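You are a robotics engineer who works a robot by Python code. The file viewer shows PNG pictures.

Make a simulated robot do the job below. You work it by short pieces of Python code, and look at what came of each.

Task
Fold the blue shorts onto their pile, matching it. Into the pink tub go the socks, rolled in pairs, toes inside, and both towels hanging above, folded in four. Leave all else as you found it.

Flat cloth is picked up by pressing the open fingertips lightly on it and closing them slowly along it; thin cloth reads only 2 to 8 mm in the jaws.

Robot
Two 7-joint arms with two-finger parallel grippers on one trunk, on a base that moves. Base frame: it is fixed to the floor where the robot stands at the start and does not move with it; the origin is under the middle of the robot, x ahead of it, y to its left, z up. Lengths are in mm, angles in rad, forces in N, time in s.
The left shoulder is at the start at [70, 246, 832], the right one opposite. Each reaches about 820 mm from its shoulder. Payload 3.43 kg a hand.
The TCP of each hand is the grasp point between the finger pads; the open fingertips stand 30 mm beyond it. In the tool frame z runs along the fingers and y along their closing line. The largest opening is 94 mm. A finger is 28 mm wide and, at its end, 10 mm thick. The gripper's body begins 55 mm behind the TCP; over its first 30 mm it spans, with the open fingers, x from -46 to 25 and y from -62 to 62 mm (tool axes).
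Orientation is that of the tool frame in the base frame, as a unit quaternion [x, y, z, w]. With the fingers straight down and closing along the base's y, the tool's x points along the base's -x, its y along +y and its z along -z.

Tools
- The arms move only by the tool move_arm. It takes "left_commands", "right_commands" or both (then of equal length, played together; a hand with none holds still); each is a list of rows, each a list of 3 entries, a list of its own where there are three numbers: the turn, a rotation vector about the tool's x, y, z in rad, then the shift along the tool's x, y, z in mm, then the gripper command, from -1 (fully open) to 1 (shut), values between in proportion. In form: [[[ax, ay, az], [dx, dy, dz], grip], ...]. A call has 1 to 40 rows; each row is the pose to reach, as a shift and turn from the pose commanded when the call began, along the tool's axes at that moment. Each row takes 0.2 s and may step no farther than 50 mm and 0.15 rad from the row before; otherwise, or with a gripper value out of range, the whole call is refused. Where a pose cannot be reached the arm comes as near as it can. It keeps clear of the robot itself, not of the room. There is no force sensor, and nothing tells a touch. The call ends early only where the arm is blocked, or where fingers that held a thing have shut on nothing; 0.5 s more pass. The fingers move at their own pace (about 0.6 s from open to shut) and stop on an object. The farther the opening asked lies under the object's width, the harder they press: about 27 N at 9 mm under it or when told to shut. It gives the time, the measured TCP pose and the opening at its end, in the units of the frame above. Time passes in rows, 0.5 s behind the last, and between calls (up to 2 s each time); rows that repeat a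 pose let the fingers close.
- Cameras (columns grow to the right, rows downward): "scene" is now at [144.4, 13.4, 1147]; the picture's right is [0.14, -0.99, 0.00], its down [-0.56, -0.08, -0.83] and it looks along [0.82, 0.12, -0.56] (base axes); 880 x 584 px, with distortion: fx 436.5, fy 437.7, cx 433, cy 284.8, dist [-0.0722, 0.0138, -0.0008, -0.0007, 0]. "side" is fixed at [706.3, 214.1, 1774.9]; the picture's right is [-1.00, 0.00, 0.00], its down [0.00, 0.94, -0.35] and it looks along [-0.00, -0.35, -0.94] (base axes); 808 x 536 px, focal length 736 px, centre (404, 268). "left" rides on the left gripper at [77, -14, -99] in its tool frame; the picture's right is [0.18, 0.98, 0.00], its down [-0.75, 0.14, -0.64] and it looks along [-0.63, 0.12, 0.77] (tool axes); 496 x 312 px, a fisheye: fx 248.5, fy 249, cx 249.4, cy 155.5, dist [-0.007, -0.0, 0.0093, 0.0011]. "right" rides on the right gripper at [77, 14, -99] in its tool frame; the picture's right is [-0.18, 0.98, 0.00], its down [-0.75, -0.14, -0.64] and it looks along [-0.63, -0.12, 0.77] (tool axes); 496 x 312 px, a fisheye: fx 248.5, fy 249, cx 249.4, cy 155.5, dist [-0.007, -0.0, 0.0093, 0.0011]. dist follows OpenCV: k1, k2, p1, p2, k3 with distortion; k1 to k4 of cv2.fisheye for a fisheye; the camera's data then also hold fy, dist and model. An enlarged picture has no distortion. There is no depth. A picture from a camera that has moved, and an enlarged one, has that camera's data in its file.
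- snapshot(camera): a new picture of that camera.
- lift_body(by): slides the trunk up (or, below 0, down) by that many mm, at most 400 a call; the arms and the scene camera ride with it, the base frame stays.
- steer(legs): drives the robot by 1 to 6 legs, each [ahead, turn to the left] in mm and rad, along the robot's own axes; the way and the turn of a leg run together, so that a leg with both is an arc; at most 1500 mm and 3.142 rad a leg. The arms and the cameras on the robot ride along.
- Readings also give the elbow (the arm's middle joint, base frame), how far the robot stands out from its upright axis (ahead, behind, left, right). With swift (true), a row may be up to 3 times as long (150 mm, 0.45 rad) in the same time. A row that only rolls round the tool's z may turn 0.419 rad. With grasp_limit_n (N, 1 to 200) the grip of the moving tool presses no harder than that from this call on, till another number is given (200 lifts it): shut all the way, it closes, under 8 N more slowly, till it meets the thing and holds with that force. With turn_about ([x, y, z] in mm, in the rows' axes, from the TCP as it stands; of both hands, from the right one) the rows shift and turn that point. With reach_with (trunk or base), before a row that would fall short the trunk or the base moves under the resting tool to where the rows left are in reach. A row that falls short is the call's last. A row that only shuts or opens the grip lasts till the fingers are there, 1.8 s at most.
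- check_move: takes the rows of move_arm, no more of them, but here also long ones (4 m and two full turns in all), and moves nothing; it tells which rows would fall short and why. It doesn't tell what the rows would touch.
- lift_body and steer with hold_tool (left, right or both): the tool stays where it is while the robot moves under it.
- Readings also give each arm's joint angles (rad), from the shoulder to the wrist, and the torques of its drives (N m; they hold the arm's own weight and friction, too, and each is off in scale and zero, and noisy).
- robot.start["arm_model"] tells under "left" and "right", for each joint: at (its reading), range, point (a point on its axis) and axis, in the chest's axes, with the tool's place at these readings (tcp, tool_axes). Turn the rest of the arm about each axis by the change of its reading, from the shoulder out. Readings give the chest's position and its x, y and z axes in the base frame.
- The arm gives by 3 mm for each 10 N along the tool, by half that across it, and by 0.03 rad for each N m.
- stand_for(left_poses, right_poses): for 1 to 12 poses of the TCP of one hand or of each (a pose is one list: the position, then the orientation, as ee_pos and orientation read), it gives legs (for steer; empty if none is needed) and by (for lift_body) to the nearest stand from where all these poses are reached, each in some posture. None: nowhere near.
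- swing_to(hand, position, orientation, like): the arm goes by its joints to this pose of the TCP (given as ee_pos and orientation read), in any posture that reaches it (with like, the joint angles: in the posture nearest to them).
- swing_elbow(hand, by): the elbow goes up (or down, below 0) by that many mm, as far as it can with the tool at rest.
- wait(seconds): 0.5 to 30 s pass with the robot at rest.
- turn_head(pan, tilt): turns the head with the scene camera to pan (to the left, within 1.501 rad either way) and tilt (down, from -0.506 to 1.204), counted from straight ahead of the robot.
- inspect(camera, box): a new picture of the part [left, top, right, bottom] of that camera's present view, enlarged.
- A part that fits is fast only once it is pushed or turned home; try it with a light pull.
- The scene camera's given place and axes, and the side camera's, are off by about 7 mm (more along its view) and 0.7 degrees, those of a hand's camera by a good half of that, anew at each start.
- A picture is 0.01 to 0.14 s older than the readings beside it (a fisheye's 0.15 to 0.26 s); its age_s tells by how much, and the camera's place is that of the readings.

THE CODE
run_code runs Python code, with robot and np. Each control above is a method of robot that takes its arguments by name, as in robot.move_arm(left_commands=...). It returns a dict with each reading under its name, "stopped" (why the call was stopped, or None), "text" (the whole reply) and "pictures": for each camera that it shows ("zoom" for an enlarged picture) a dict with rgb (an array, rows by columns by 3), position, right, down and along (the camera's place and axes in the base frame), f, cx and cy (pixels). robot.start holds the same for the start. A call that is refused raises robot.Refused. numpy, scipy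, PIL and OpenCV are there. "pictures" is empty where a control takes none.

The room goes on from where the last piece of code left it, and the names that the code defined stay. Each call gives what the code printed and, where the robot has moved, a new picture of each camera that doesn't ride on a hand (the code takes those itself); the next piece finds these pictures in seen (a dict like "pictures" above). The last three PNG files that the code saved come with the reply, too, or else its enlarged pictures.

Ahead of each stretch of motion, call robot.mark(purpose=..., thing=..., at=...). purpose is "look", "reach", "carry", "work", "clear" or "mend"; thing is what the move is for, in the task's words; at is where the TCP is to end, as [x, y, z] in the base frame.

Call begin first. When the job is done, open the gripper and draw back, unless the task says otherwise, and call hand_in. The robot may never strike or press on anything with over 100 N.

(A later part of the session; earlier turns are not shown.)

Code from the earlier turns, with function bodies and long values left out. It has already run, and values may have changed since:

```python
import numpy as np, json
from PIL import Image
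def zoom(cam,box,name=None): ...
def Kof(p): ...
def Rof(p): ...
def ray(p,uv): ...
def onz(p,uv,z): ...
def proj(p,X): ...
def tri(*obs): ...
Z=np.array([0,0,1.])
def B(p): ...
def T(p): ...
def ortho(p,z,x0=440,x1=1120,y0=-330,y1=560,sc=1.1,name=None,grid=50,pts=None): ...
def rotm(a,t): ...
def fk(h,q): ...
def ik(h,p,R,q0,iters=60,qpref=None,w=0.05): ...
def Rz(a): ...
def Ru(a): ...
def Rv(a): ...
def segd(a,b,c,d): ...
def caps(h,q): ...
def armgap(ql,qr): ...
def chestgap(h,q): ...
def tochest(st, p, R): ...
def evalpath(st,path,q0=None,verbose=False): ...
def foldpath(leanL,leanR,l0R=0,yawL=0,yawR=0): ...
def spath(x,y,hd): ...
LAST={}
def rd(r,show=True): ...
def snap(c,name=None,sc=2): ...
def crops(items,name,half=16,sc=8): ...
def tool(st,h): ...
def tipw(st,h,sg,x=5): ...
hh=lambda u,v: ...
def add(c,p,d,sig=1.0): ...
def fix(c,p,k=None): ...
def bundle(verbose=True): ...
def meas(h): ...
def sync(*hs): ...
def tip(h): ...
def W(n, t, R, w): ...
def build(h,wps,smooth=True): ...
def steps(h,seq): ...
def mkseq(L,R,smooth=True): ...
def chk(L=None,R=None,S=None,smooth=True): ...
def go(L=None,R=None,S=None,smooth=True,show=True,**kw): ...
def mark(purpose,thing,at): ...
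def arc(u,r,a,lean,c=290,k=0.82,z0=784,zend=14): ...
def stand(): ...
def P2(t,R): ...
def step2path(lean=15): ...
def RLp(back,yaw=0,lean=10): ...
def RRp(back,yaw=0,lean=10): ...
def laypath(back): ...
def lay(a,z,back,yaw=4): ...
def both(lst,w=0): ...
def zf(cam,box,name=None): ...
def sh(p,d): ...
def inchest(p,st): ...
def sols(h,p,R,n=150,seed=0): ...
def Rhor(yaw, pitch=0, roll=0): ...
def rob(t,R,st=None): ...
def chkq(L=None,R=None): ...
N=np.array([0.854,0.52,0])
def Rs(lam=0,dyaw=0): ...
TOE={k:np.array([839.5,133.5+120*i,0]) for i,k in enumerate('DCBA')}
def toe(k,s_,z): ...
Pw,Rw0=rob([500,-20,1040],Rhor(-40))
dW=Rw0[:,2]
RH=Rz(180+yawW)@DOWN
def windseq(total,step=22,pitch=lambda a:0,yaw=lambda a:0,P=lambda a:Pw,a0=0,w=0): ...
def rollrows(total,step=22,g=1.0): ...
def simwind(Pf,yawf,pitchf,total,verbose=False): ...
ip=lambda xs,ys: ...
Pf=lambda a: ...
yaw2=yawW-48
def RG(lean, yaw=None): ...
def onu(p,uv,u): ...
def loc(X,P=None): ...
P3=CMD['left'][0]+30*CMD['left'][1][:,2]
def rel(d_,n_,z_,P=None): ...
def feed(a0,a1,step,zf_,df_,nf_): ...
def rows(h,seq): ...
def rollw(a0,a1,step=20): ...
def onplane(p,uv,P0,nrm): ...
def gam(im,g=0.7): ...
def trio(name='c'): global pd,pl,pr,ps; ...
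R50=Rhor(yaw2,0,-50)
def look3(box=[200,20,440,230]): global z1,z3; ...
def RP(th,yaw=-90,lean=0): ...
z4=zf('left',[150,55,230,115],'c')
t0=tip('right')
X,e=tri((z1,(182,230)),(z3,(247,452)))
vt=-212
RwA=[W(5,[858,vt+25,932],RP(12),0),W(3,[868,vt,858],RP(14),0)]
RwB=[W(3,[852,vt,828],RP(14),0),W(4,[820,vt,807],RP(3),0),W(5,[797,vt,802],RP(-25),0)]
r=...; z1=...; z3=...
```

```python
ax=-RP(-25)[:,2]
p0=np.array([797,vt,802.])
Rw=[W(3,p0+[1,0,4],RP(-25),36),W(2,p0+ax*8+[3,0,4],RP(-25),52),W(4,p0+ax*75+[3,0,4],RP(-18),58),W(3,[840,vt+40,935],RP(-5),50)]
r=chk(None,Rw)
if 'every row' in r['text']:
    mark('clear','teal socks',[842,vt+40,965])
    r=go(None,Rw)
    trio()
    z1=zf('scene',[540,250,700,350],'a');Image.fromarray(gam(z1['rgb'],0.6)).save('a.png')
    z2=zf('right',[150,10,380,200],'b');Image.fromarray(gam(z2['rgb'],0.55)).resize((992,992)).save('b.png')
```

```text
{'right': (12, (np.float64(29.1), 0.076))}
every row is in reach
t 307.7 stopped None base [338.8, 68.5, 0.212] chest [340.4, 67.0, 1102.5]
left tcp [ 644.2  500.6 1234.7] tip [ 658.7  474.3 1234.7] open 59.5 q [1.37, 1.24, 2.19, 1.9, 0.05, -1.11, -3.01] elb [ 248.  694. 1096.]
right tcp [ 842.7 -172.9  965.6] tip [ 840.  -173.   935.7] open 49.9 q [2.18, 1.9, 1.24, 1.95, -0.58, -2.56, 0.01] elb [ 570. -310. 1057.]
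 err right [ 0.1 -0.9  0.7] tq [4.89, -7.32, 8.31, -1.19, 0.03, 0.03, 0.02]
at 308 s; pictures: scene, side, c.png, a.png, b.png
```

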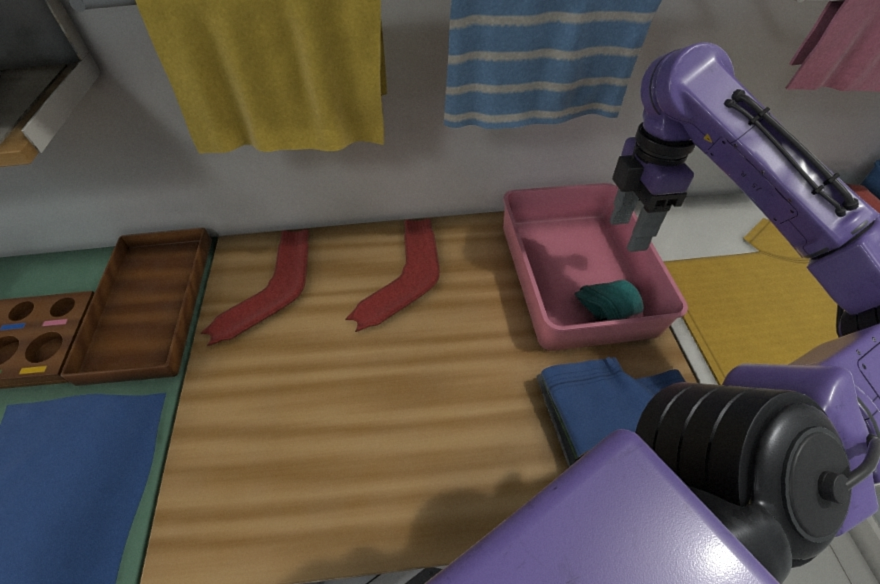

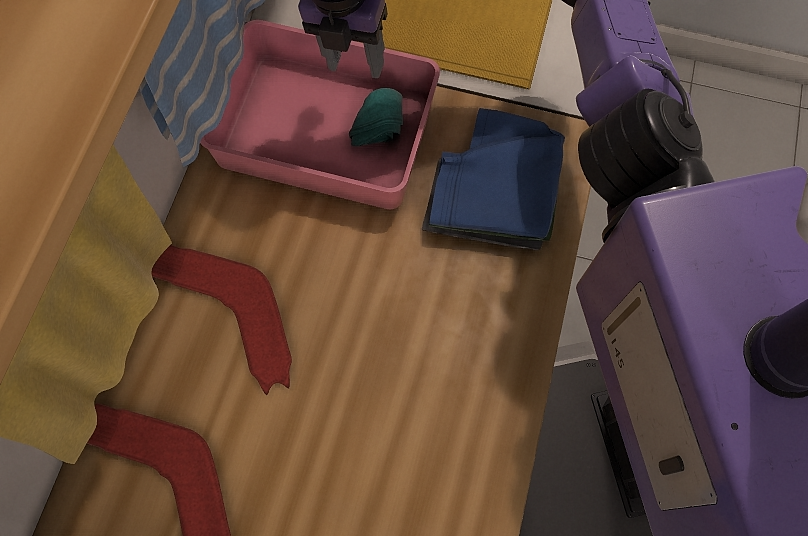

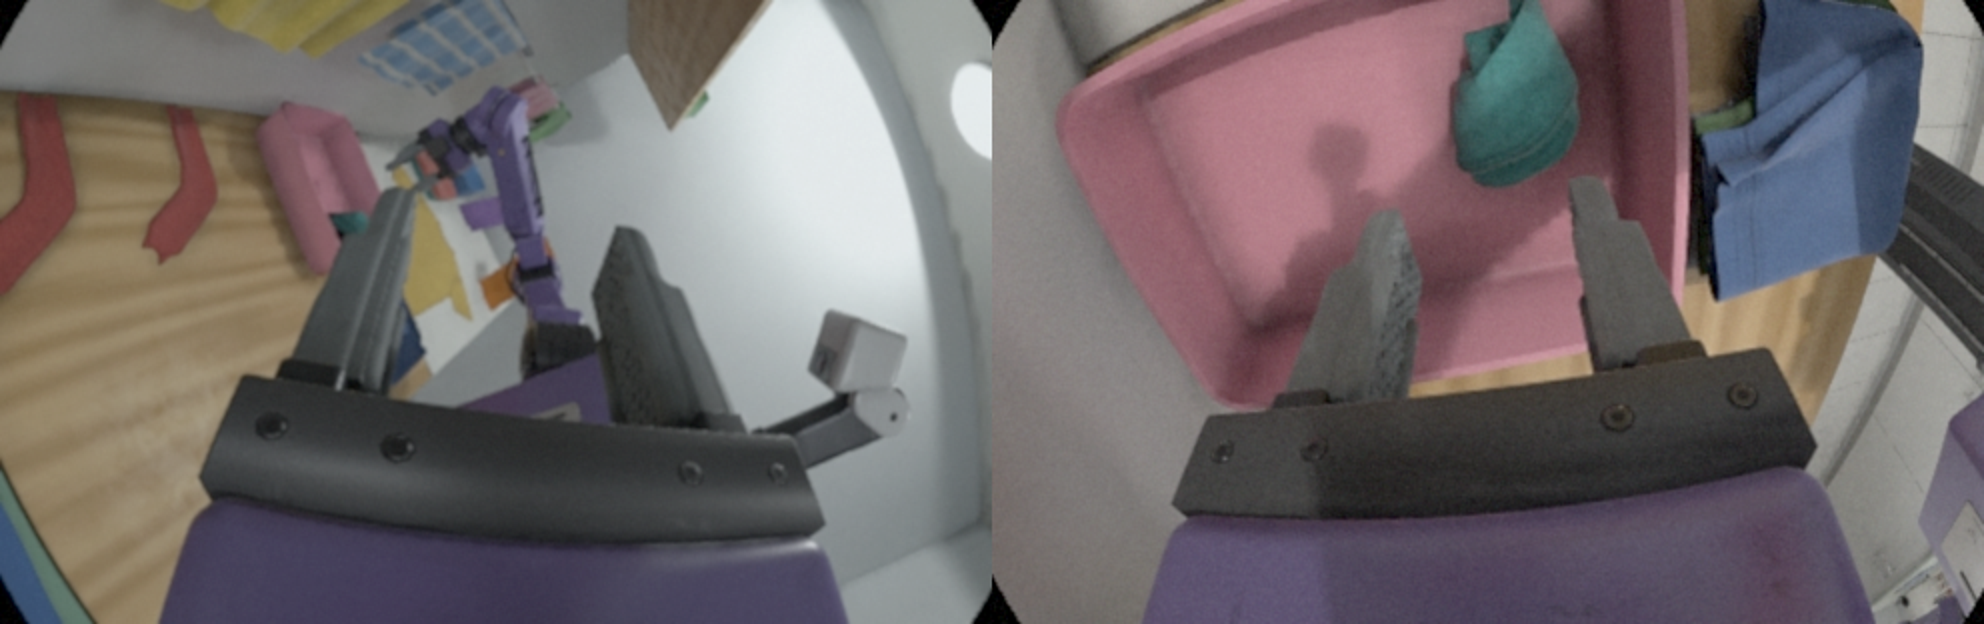

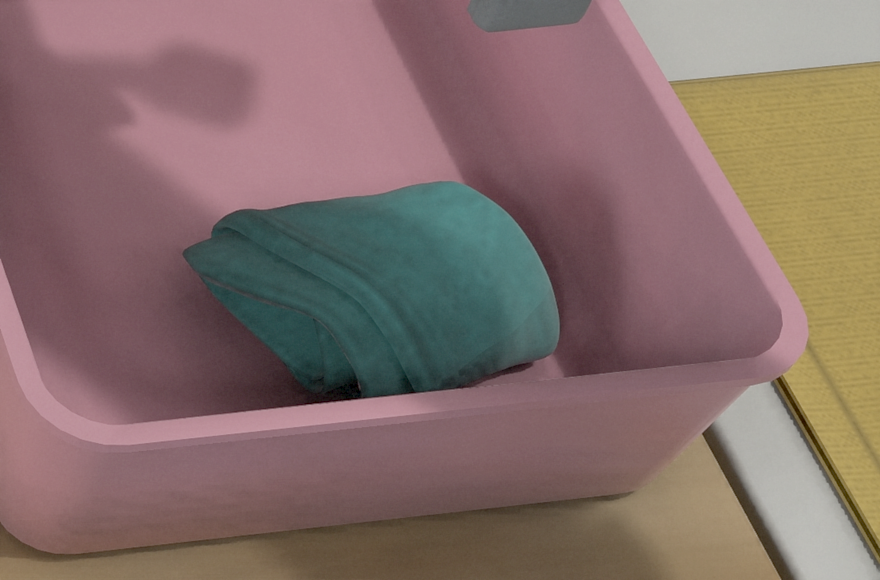

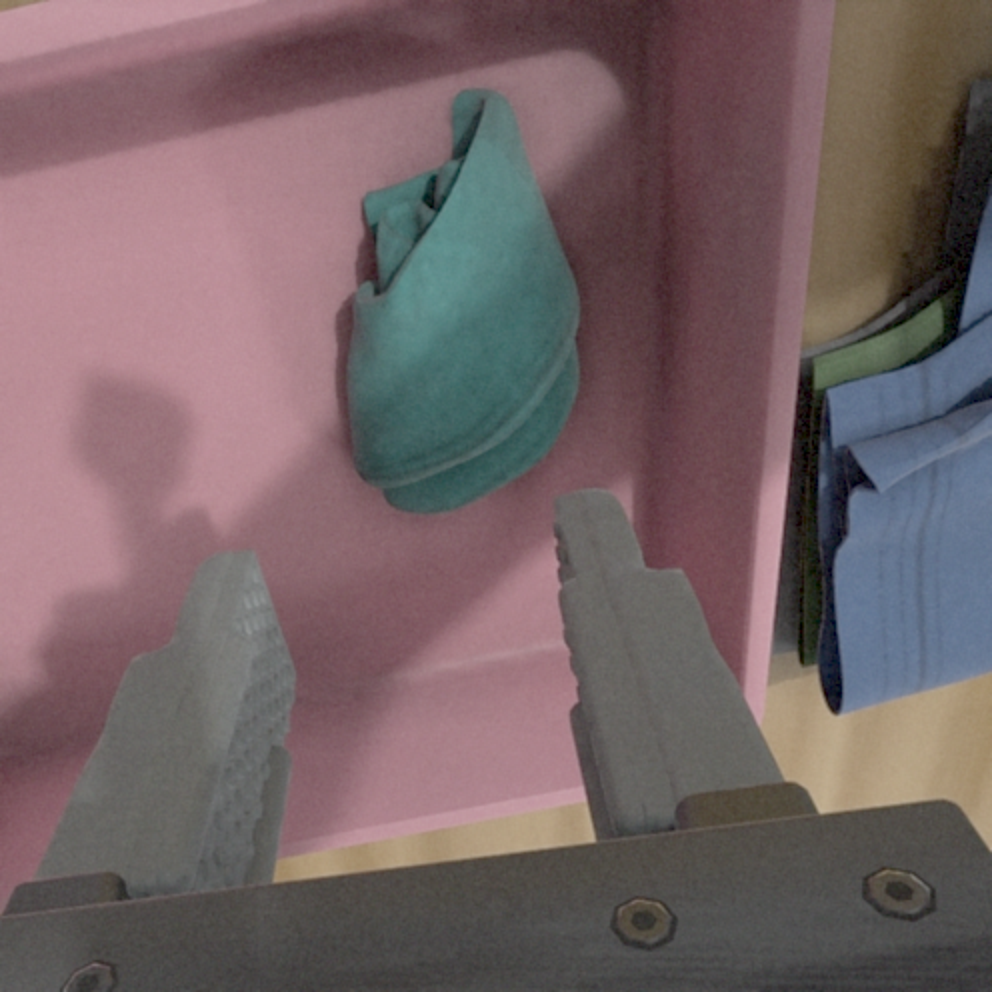

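```python
z3=zf('side',[330,70,430,160],'a');Image.fromarray(gam(z3['rgb'],0.55)).save('a.png')
z2=zf('right',[215,0,305,100],'b');Image.fromarray(gam(z2['rgb'],0.55)).resize((992,992)).save('b.png')
pdf=fix('side',snap('side'));psf=fix('scene',snap('scene'))
I1=ortho(pdf,783,x0=780,x1=1090,y0=100,y1=540,sc=2.0,pts=[toe('C',44,0),toe('A',44,0),TOE['C'],TOE['A']]);I2=ortho(psf,783,x0=780,x1=1090,y0=100,y1=540,sc=2.0,pts=[toe('C',44,0),toe('A',44,0),TOE['C'],TOE['A']])
Image.fromarray(np.hstack([np.array(I1),np.array(I2)])).save('c.png')
print(RH,Rw0,dW,Pw)
```

```text
[[ 0.97 -0.23  0.  ]
 [-0.23 -0.97  0.  ]
 [ 0.    0.   -1.  ]] [[ 0.   -0.23  0.97]
 [ 0.   -0.97 -0.23]
 [ 1.    0.    0.  ]] [ 0.97 -0.23  0.  ] [ 766.55  360.62 1040.  ]
at 308 s; pictures: a.png, b.png, c.png
```

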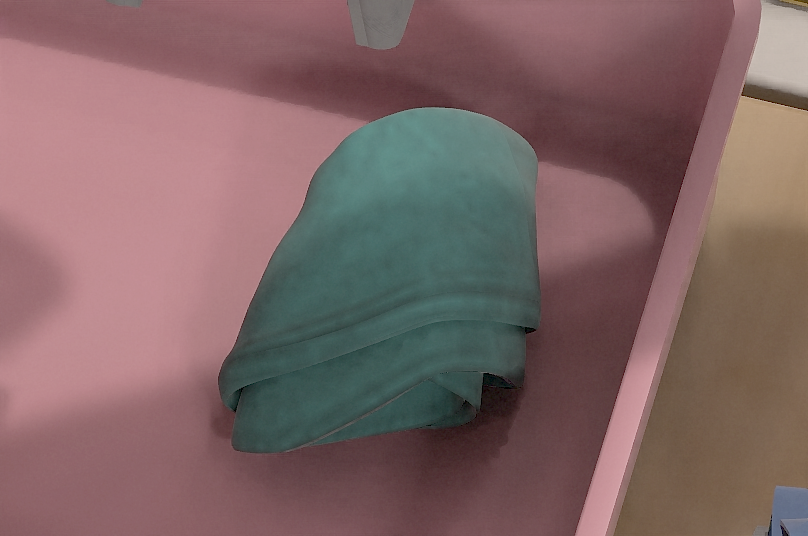

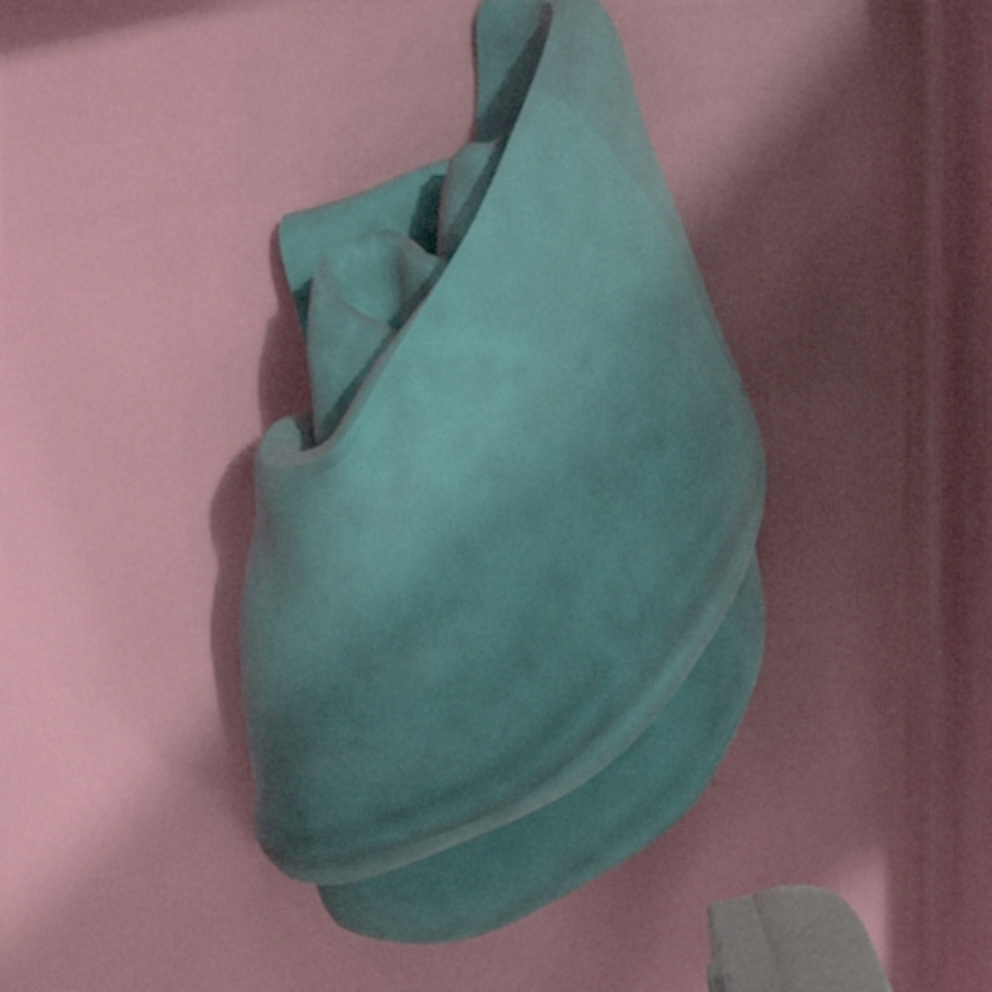

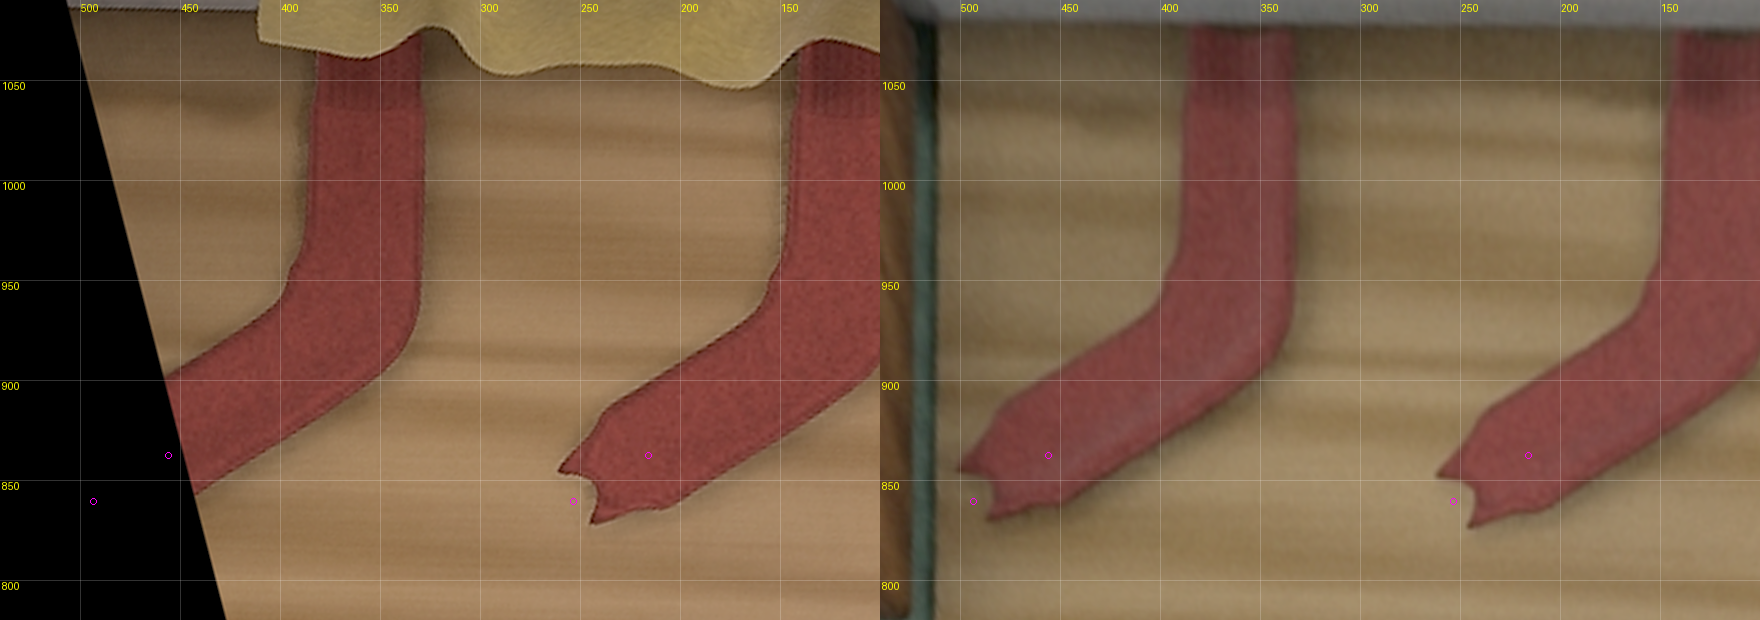

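```python
for zw,z3_ in [(1040,1115),(1080,1150),(1110,1180)]:
    Pw_=np.array([Pw[0],Pw[1],zw]);P3_=np.array([P3[0],P3[1],z3_])
    Lw=[W(4,Pw_,Rw0,60),W(4,P3_,R50,0)]+[W(1,P3_,Rhor(yaw2,0,-a),0) for a in np.linspace(50,438,9)[1:]]
    print(zw,z3_,'L:',chkq(Lw,None))
    Rw=[W(3,toe('C',44,812),Rs(10),40),W(1,toe('C',44,783),Rs(10),40),W(2,[835,205,1045],Rs(10),0),W(3,toe('A',44,784),Rs(10),0),W(2,[812,440,985],Rs(4,-22),0),W(2,Pw_+15*dW-12*Z,RH,0),
        W(4,rel(75,20,-150,P3_),RG(90),0),W(1,rel(-14,22,-163,P3_),RG(90),0),W(1,rel(-14,22,-40,P3_),RG(90),0),W(4,rel(16,3,-25,P3_),RG(5),0)]
    print('R:',chkq(None,Rw))
```

```text
1040 1115 L: every row is in reach
R: every row is in reach
1080 1150 L: every row is in reach
R: every row is in reach
1110 1180 L: every row is in reach
R: every row is in reach
at 308 s; pictures: scene, side
```

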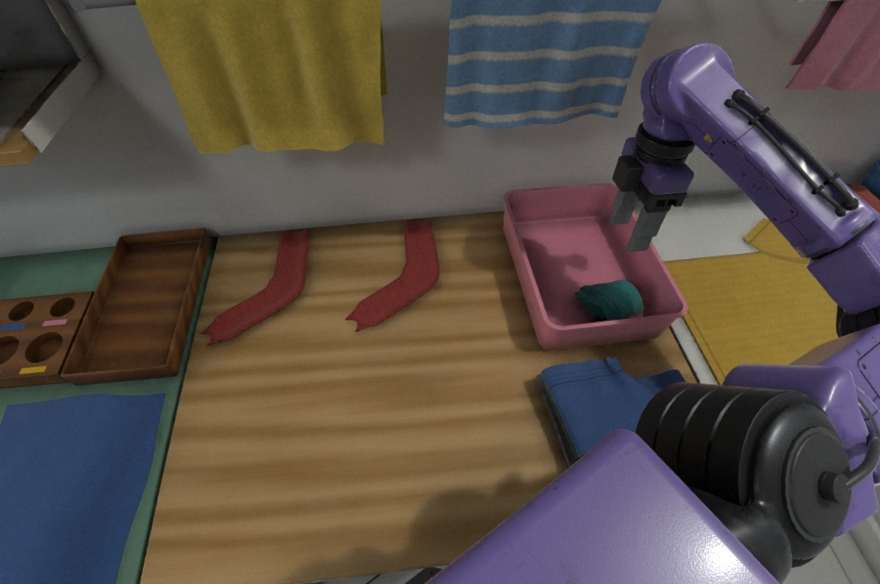

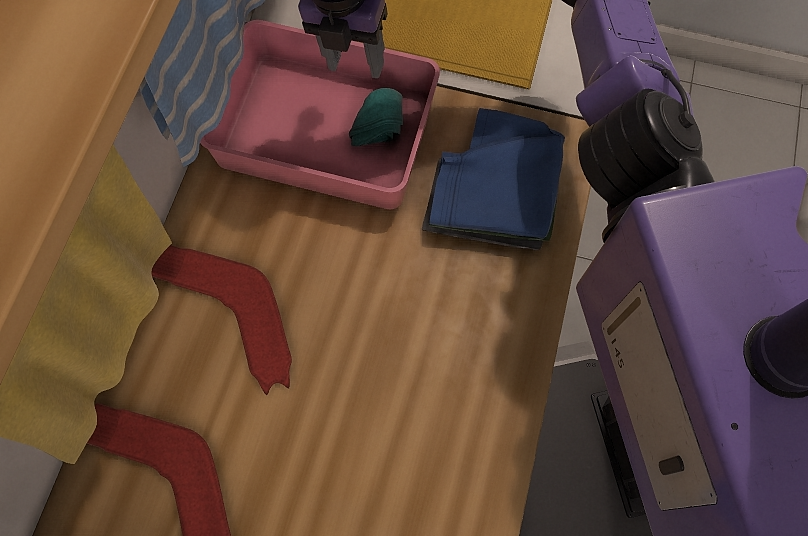

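```python
Rw=[W(7,[815,20,915],RP(0,-35),44),W(8,toe('C',44,835)+[-8,-12,0],Rs(10,-3),40),W(2,toe('C',44,800),Rs(10),40),W(2,toe('C',44,783),Rs(10),40)]
r=chk(None,Rw)
if 'every row' in r['text']:
    mark('reach','red socks',toe('C',44,813))
    r=go(None,Rw)
    r=robot.turn_head(pan=-0.15,tilt=0.85);rd(r,False)
    snap('right','r');zoom('side',[200,300,400,450],'z1')
```

```text
{'right': (19, (np.float64(30.3), 0.14))}
every row is in reach
t 312.5 stopped None base [338.8, 68.5, 0.212] chest [340.1, 67.5, 1098.7]
left tcp [ 643.8  501.1 1234.8] tip [ 658.3  474.8 1234.9] open 59.5 q [1.38, 1.24, 2.19, 1.89, 0.05, -1.12, -3.0] elb [ 249.  694. 1093.]
right tcp [858.2 213.1 814.2] tip [862.7 215.8 784.7] open 40.8 q [1.77, 0.81, 1.06, 1.84, -1.34, -1.27, -1.81] elb [ 765. -108. 1128.]
 err right [ 0.2 -0.1  1.7] tq [13.67, -0.7, 7.44, -2.72, -0.23, 0.12, 0.04]
at 314 s; pictures: scene, side, r.png, z1.png
```

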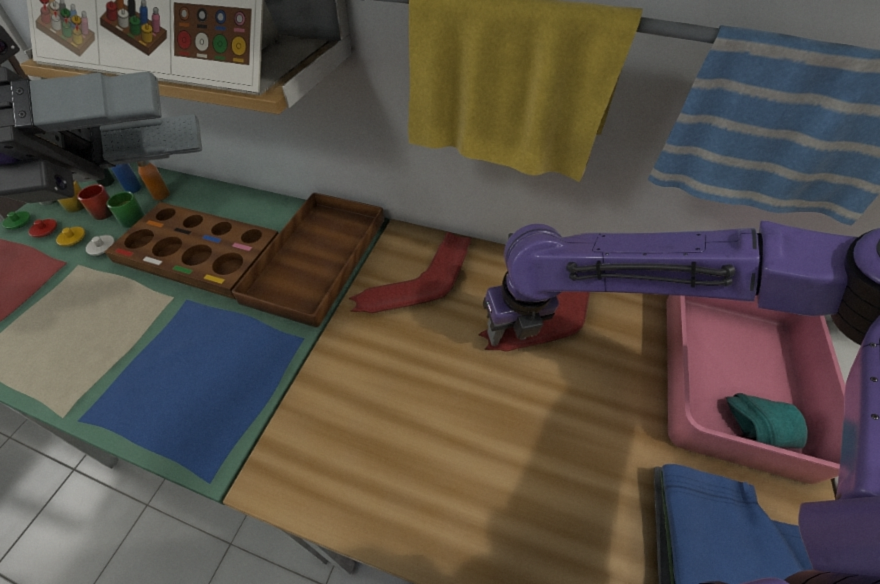

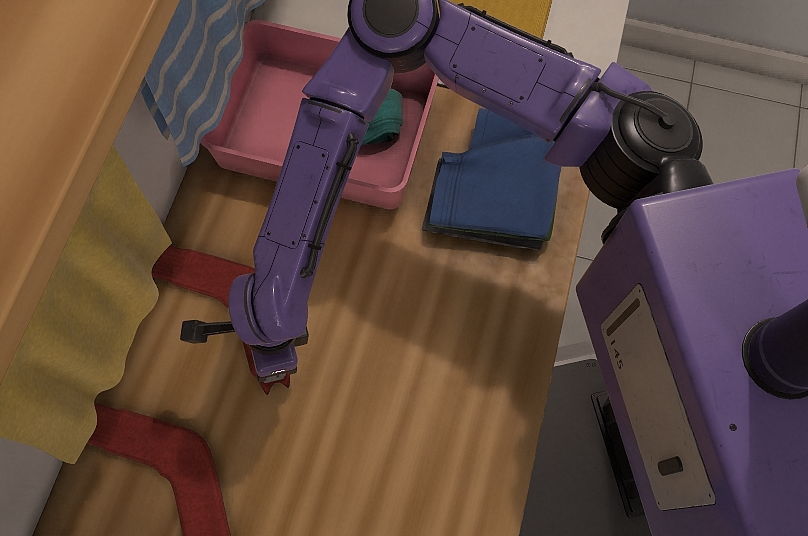

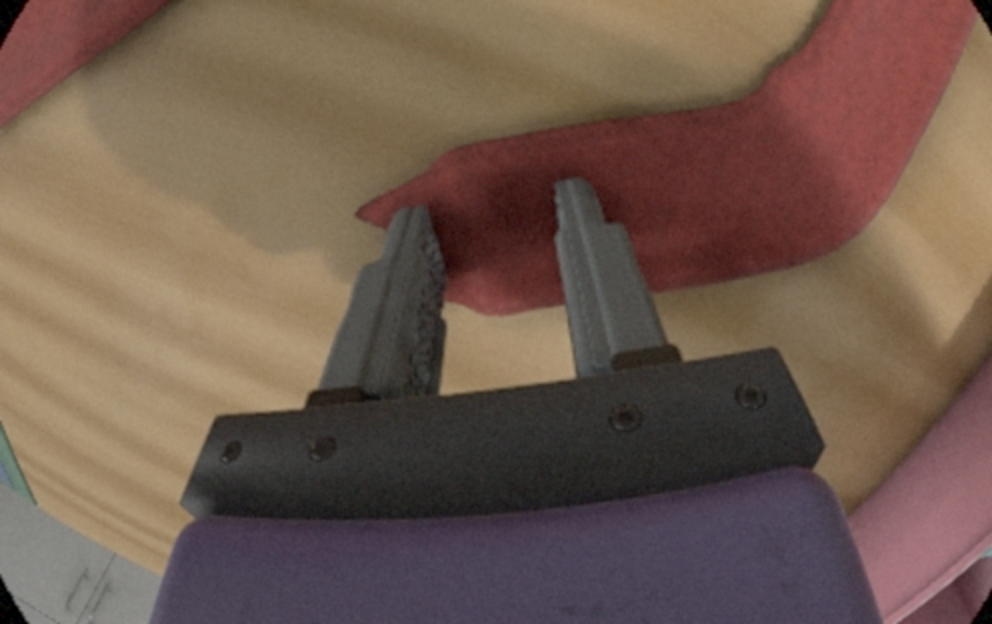

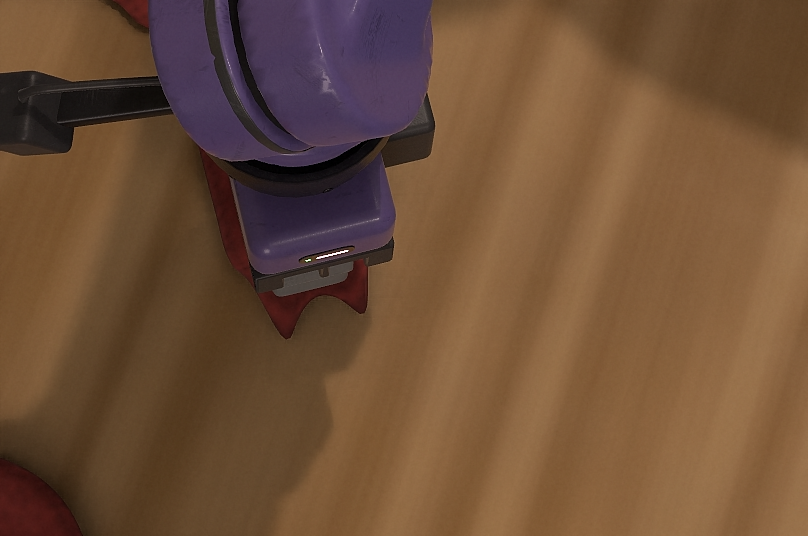

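```python
mark('work','red socks',toe('C',44,814))
r=go(None,[W(6,toe('C',44,783),Rs(10),4),W(2,toe('C',44,785),Rs(10),0)],smooth=False)
if LAST['right_opening']>2:
    Rw=[W(3,[848,205,850],Rs(10),0),W(6,[835,207,1040],Rs(10),0),W(3,[848,262,985],Rs(10),0),W(4,[866,367,885],Rs(10),0),W(3,toe('A',70,820)+[0,1.5,0],Rs(10),0),W(2,toe('A',62,792)+[0,1.5,0],Rs(10),0)]
    r=chk(None,Rw)
    if 'every row' in r['text']:
        mark('carry','red socks',toe('A',62,822))
        r=go(None,Rw)
snap('right','r');zoom('scene',[300,200,600,380],'z1')
```

```text
t 326.2 stopped None base [338.8, 68.5, 0.212] chest [340.3, 67.4, 1098.6]
left tcp [ 644.   501.  1234.6] tip [ 658.5  474.8 1234.7] open 59.5 q [1.38, 1.24, 2.19, 1.89, 0.05, -1.12, -3.0] elb [ 249.  694. 1093.]
right tcp [857.9 213.  815.2] tip [862.4 215.6 785.7] open 3.2 q [1.78, 0.81, 1.05, 1.84, -1.33, -1.27, -1.81] elb [ 765. -108. 1129.]
 err right [-0.1 -0.2  0.7] tq [15.4, 0.45, 8.27, -2.31, -0.14, -0.02, 0.08]
{'right': (21, (np.float64(42.3), 0.0))}
every row is in reach
t 331.0 stopped None base [338.8, 68.5, 0.212] chest [340.4, 67.6, 1101.6]
left tcp [ 644.   501.4 1234.6] tip [ 658.6  475.1 1234.7] open 59.5 q [1.37, 1.24, 2.19, 1.9, 0.05, -1.11, -3.01] elb [ 248.  694. 1095.]
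right tcp [867.7 439.2 822.6] tip [872.3 441.8 793.1] open 3.2 q [1.6, 0.02, 1.18, 0.92, -1.05, -1.37, -1.92] elb [ 734.  117. 1099.]
 err right [ 0.5 -0.1  1.1] tq [19.3, 0.5, 5.92, -3.92, -0.28, 0.13, 0.08]
at 332 s; pictures: scene, side, r.png, z1.png
```

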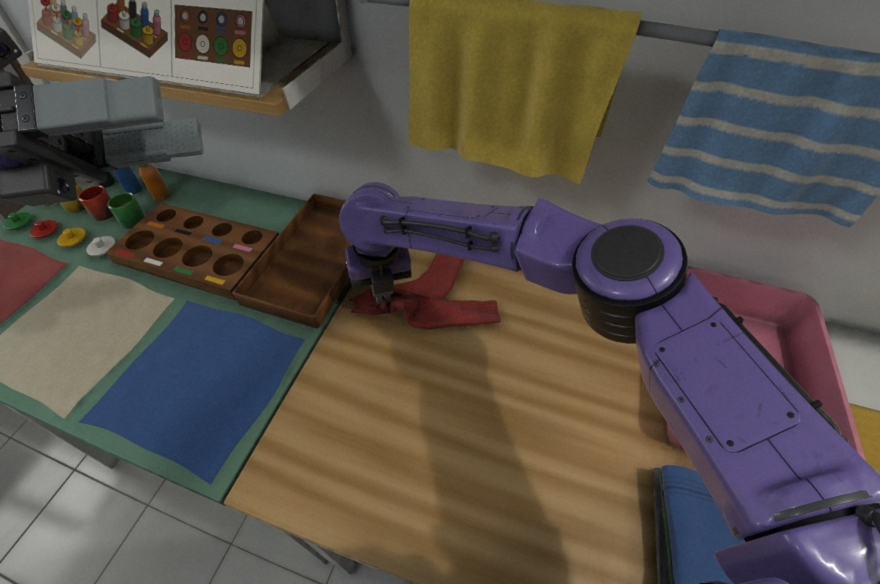

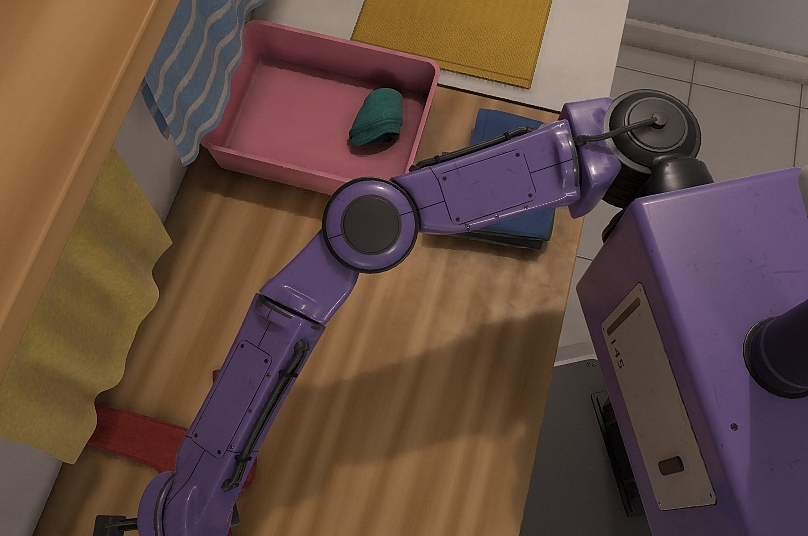

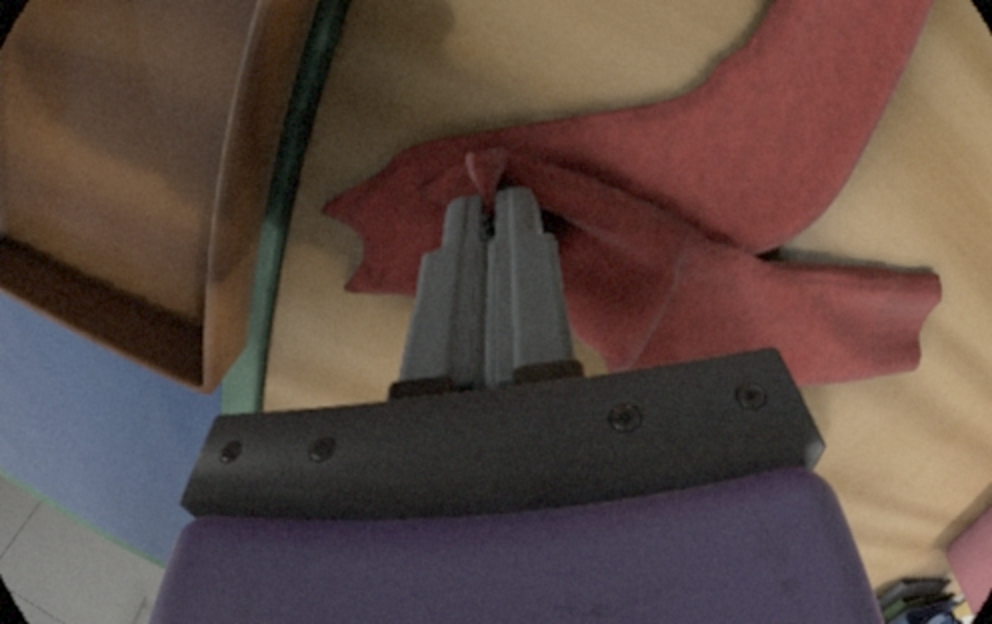

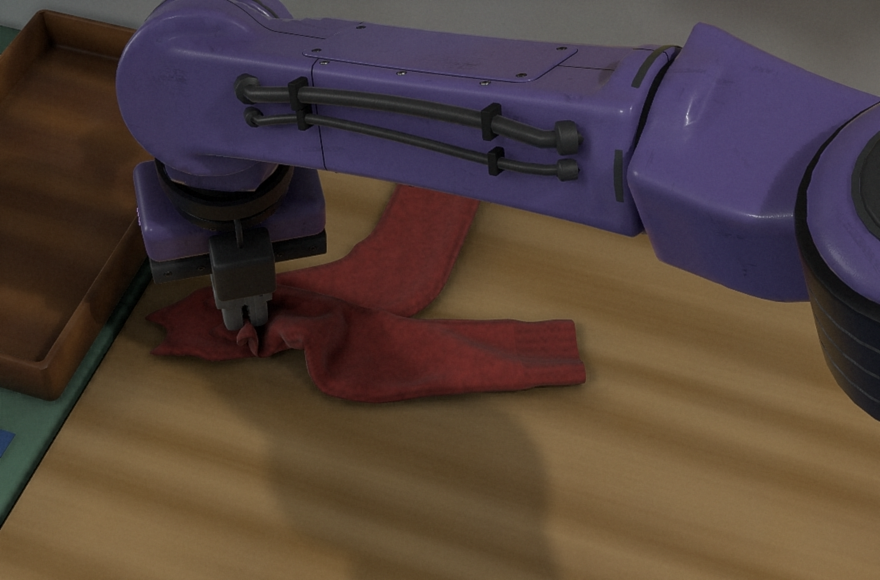

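```python
oA=np.array([0,1.5,0])
mark('work','red socks',toe('A',44,818))
r=go(None,[W(1,toe('A',60,788)+oA,Rs(10),0),W(5,toe('A',44,788.5)+oA+9*N,Rs(10),42)],smooth=False)
z2=zf('right',[140,40,360,190],'r');Image.fromarray(gam(z2['rgb'],0.55)).resize((992,992)).save('r.png')
z1=zf('scene',[335,255,455,335],'a');Image.fromarray(gam(z1['rgb'],0.55)).save('a.png')
```

```text
t 333.3 stopped None base [338.8, 68.5, 0.212] chest [340.3, 67.7, 1101.6]
left tcp [ 643.9  501.4 1234.5] tip [ 658.4  475.2 1234.6] open 59.5 q [1.37, 1.24, 2.19, 1.9, 0.05, -1.11, -3.01] elb [ 248.  694. 1095.]
right tcp [865.4 459.  818.9] tip [869.8 461.7 789.4] open 41.6 q [1.56, -0.08, 1.18, 0.78, -1.03, -1.38, -1.97] elb [ 719.  138. 1088.]
 err right [-0.2 -0.4  0.9] tq [19.32, 0.16, 5.45, -4.42, -0.23, 0.09, -0.01]
at 333 s; pictures: scene, side, r.png, a.png
```

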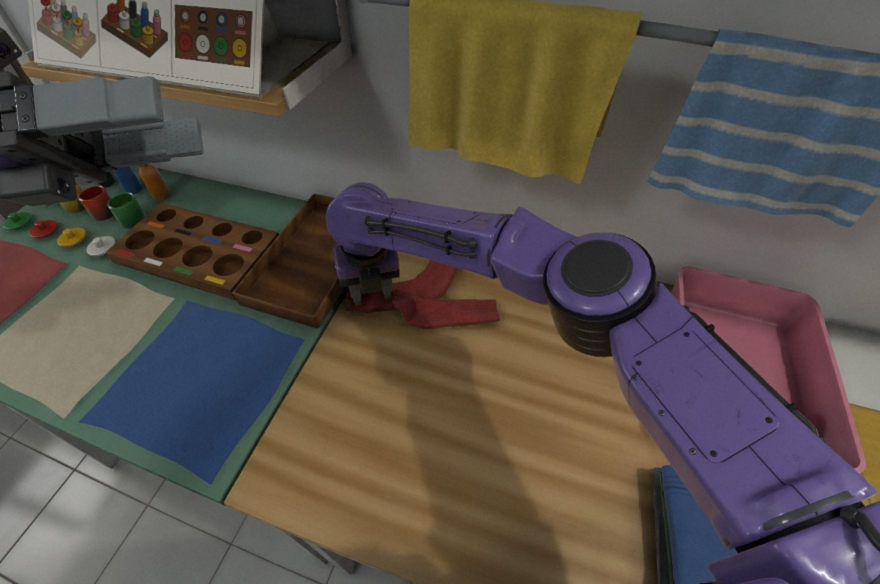

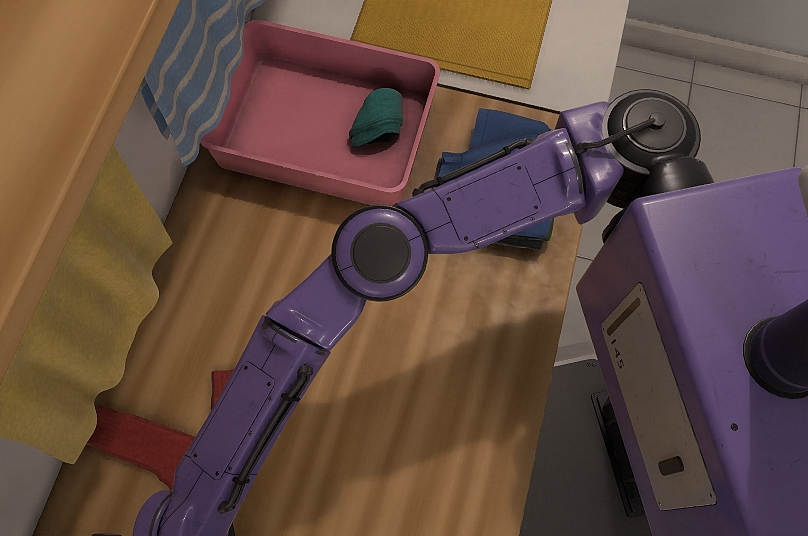

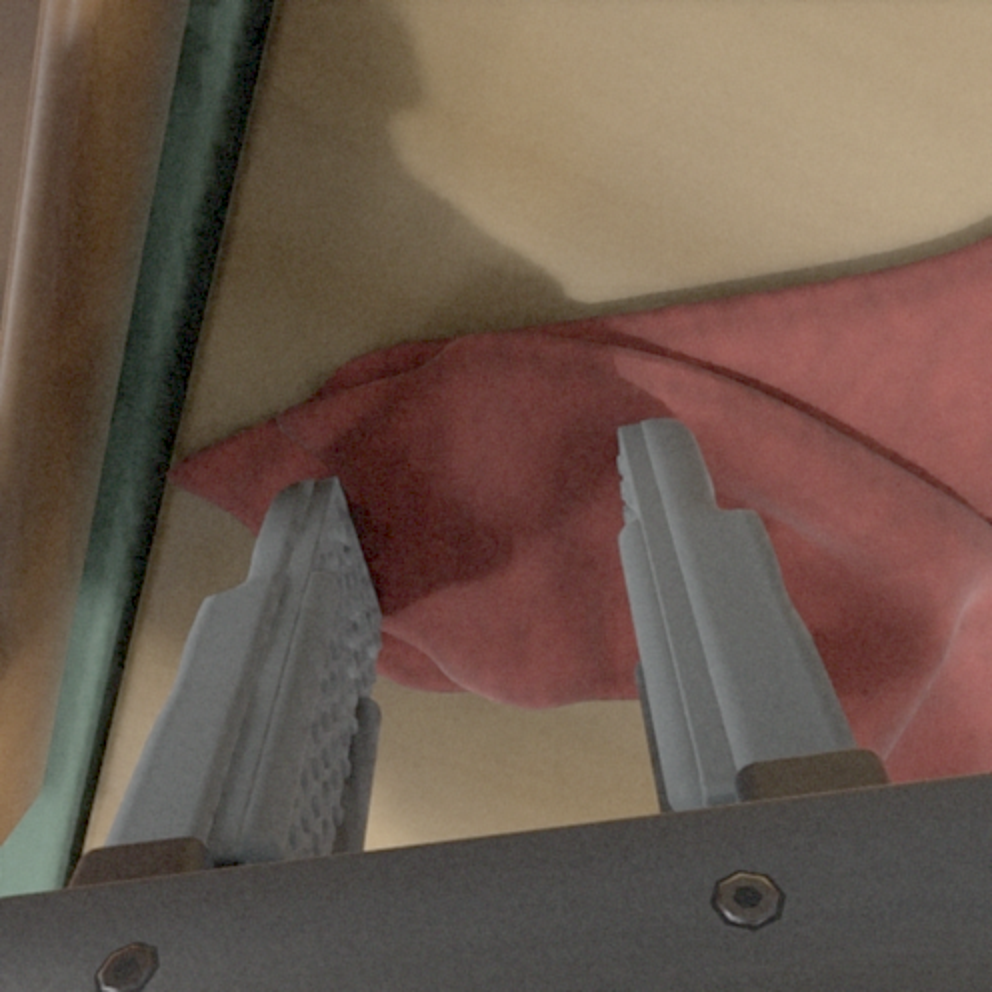

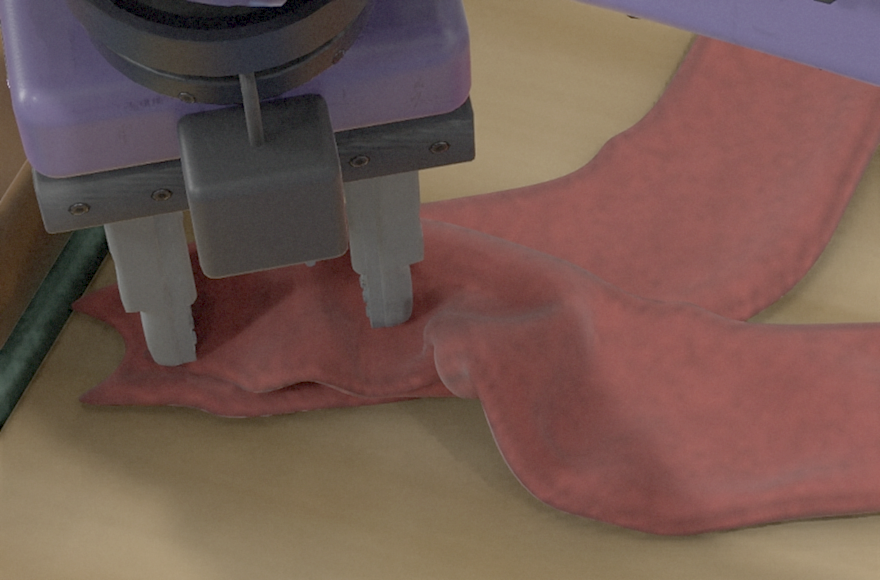

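```python
pp=lambda z:toe('A',52,z)+oA+9*N
mark('work','red socks',pp(815))
r=go(None,[W(1,toe('A',48,792)+oA+9*N,Rs(8),42),W(1,pp(790),Rs(7),42),W(1,pp(784.5),Rs(7),42),W(6,pp(784.5),Rs(7),6),W(2,pp(787),Rs(7),0)],smooth=False)
z2=zf('right',[140,40,360,190],'r');Image.fromarray(gam(z2['rgb'],0.55)).resize((992,992)).save('r.png')
z1=zf('scene',[335,255,455,335],'a');Image.fromarray(gam(z1['rgb'],0.55)).save('a.png')
```

```text
t 336.4 stopped None base [338.8, 68.5, 0.212] chest [340.3, 67.5, 1101.6]
left tcp [ 644.   501.1 1234.6] tip [ 658.5  474.9 1234.7] open 59.5 q [1.37, 1.24, 2.19, 1.9, 0.05, -1.11, -3.01] elb [ 248.  694. 1095.]
right tcp [871.  453.3 816.9] tip [874.2 455.1 787.1] open 5.9 q [1.54, -0.11, 1.2, 0.67, -0.96, -1.45, -2.02] elb [ 713.  145. 1081.]
 err right [-0.1 -0.1  0.1] tq [20.01, 0.64, 4.68, -3.72, -0.16, 0.14, 0.1]
at 336 s; pictures: scene, side, r.png, a.png
```

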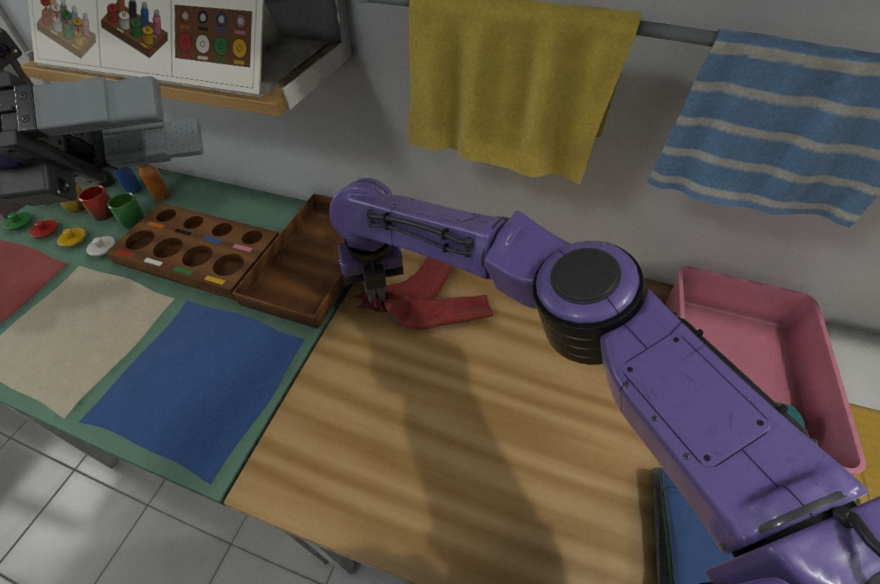

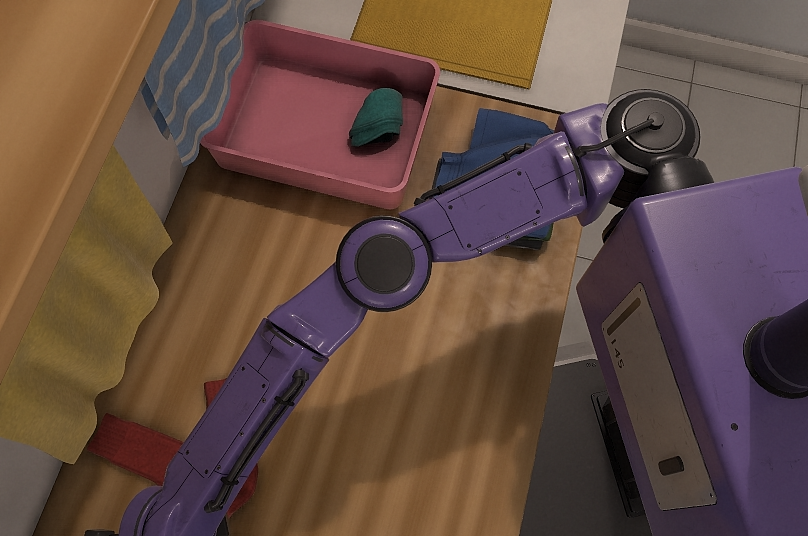

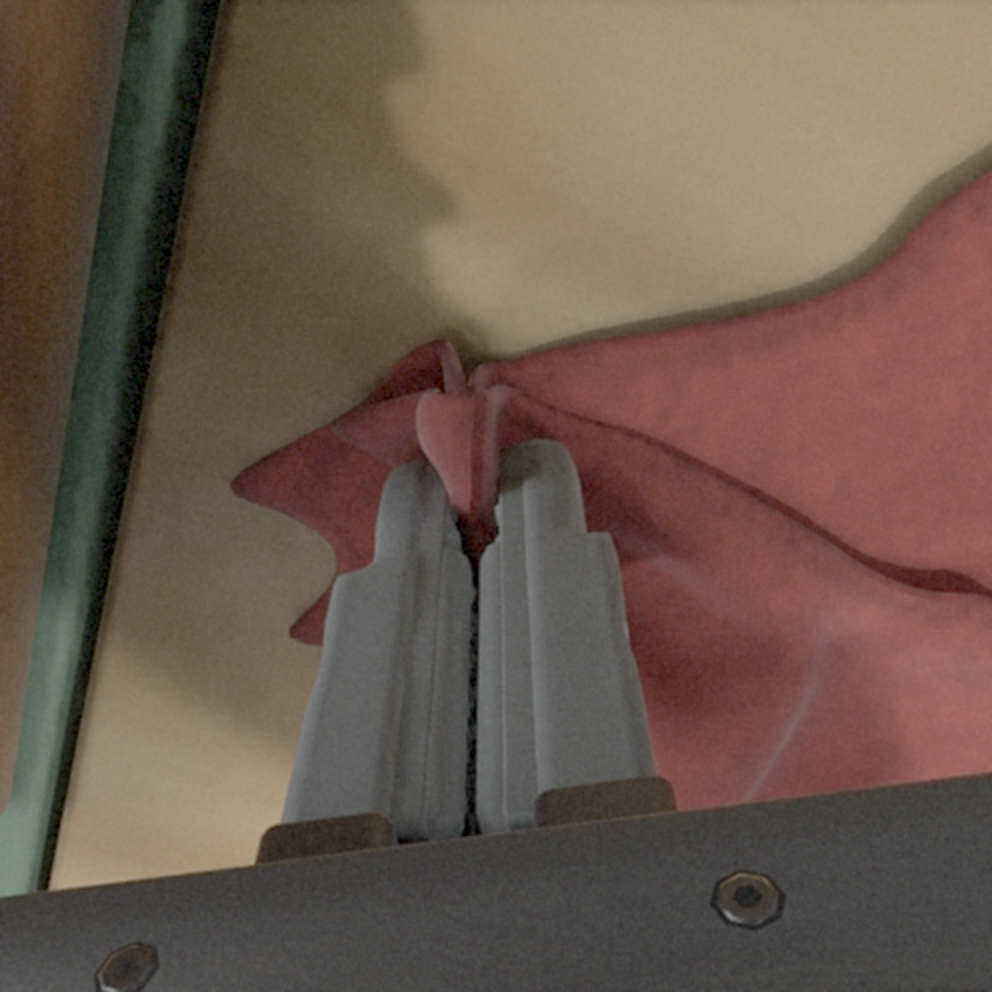

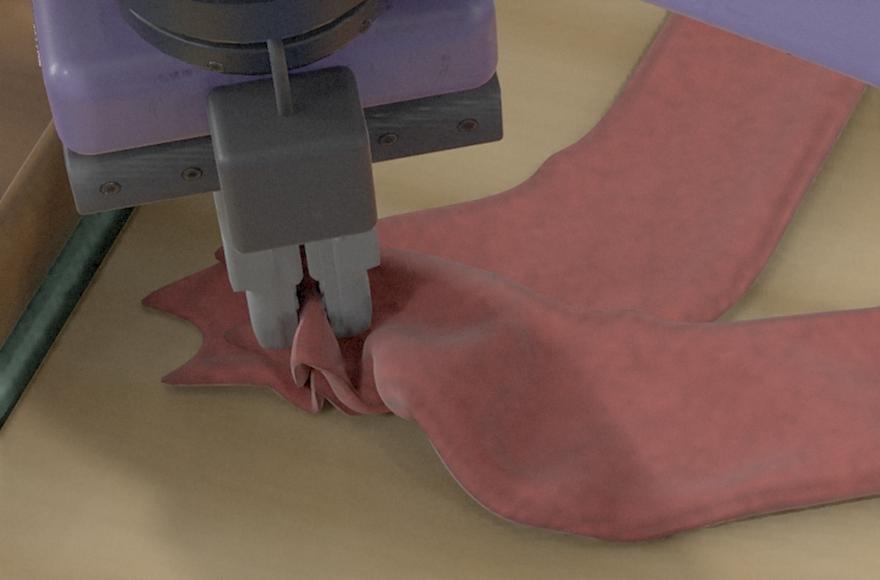

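```python
Pw=np.array([766.55,360.62,1062.])
Lw=[W(9,[705,440,1150],Rhor(-38,0,-25),60),W(9,Pw-10*dW,Rw0,60)]
Rw=[W(5,[838,440,860],Rs(7),0),W(5,[818,425,980],Rs(4,-22),0),W(8,Pw+55*dW-10*Z,RH,0)]
r=chk(Lw,Rw)
S=mkseq(Lw,Rw)
print(evalpath(stand(),[{'left':S['left'][i][:2],'right':S['right'][i][:2]} for i in range(len(S['left']))],q0={h:np.array(LAST[h+'_joint angles']) for h in S}))
print([round(float(np.linalg.norm((S['left'][i][0]+30*S['left'][i][1][:,2]-S['right'][i][0])[:2]))) for i in range(len(S['left']))])
```

```text
{'left': (18, (np.float64(16.8), 0.068)), 'right': (18, (np.float64(28.4), 0.077))}
left hand would fall short: row 4, 5, 6, 7, 8, 9, 10 (row 4: joint 3, 7 at its end (1 is at the shoulder); short by 9.0 mm and 0.052 rad; another posture of the arm reaches the last pose; with reach_with the robot looks for a place from which the rows are in reach)
(np.float64(24.6), 21, 107, np.float64(0.03))
[201, 188, 175, 164, 153, 142, 131, 121, 113, 106, 100, 95, 90, 84, 79, 74, 69, 65]
at 336 s; pictures: scene, side
```

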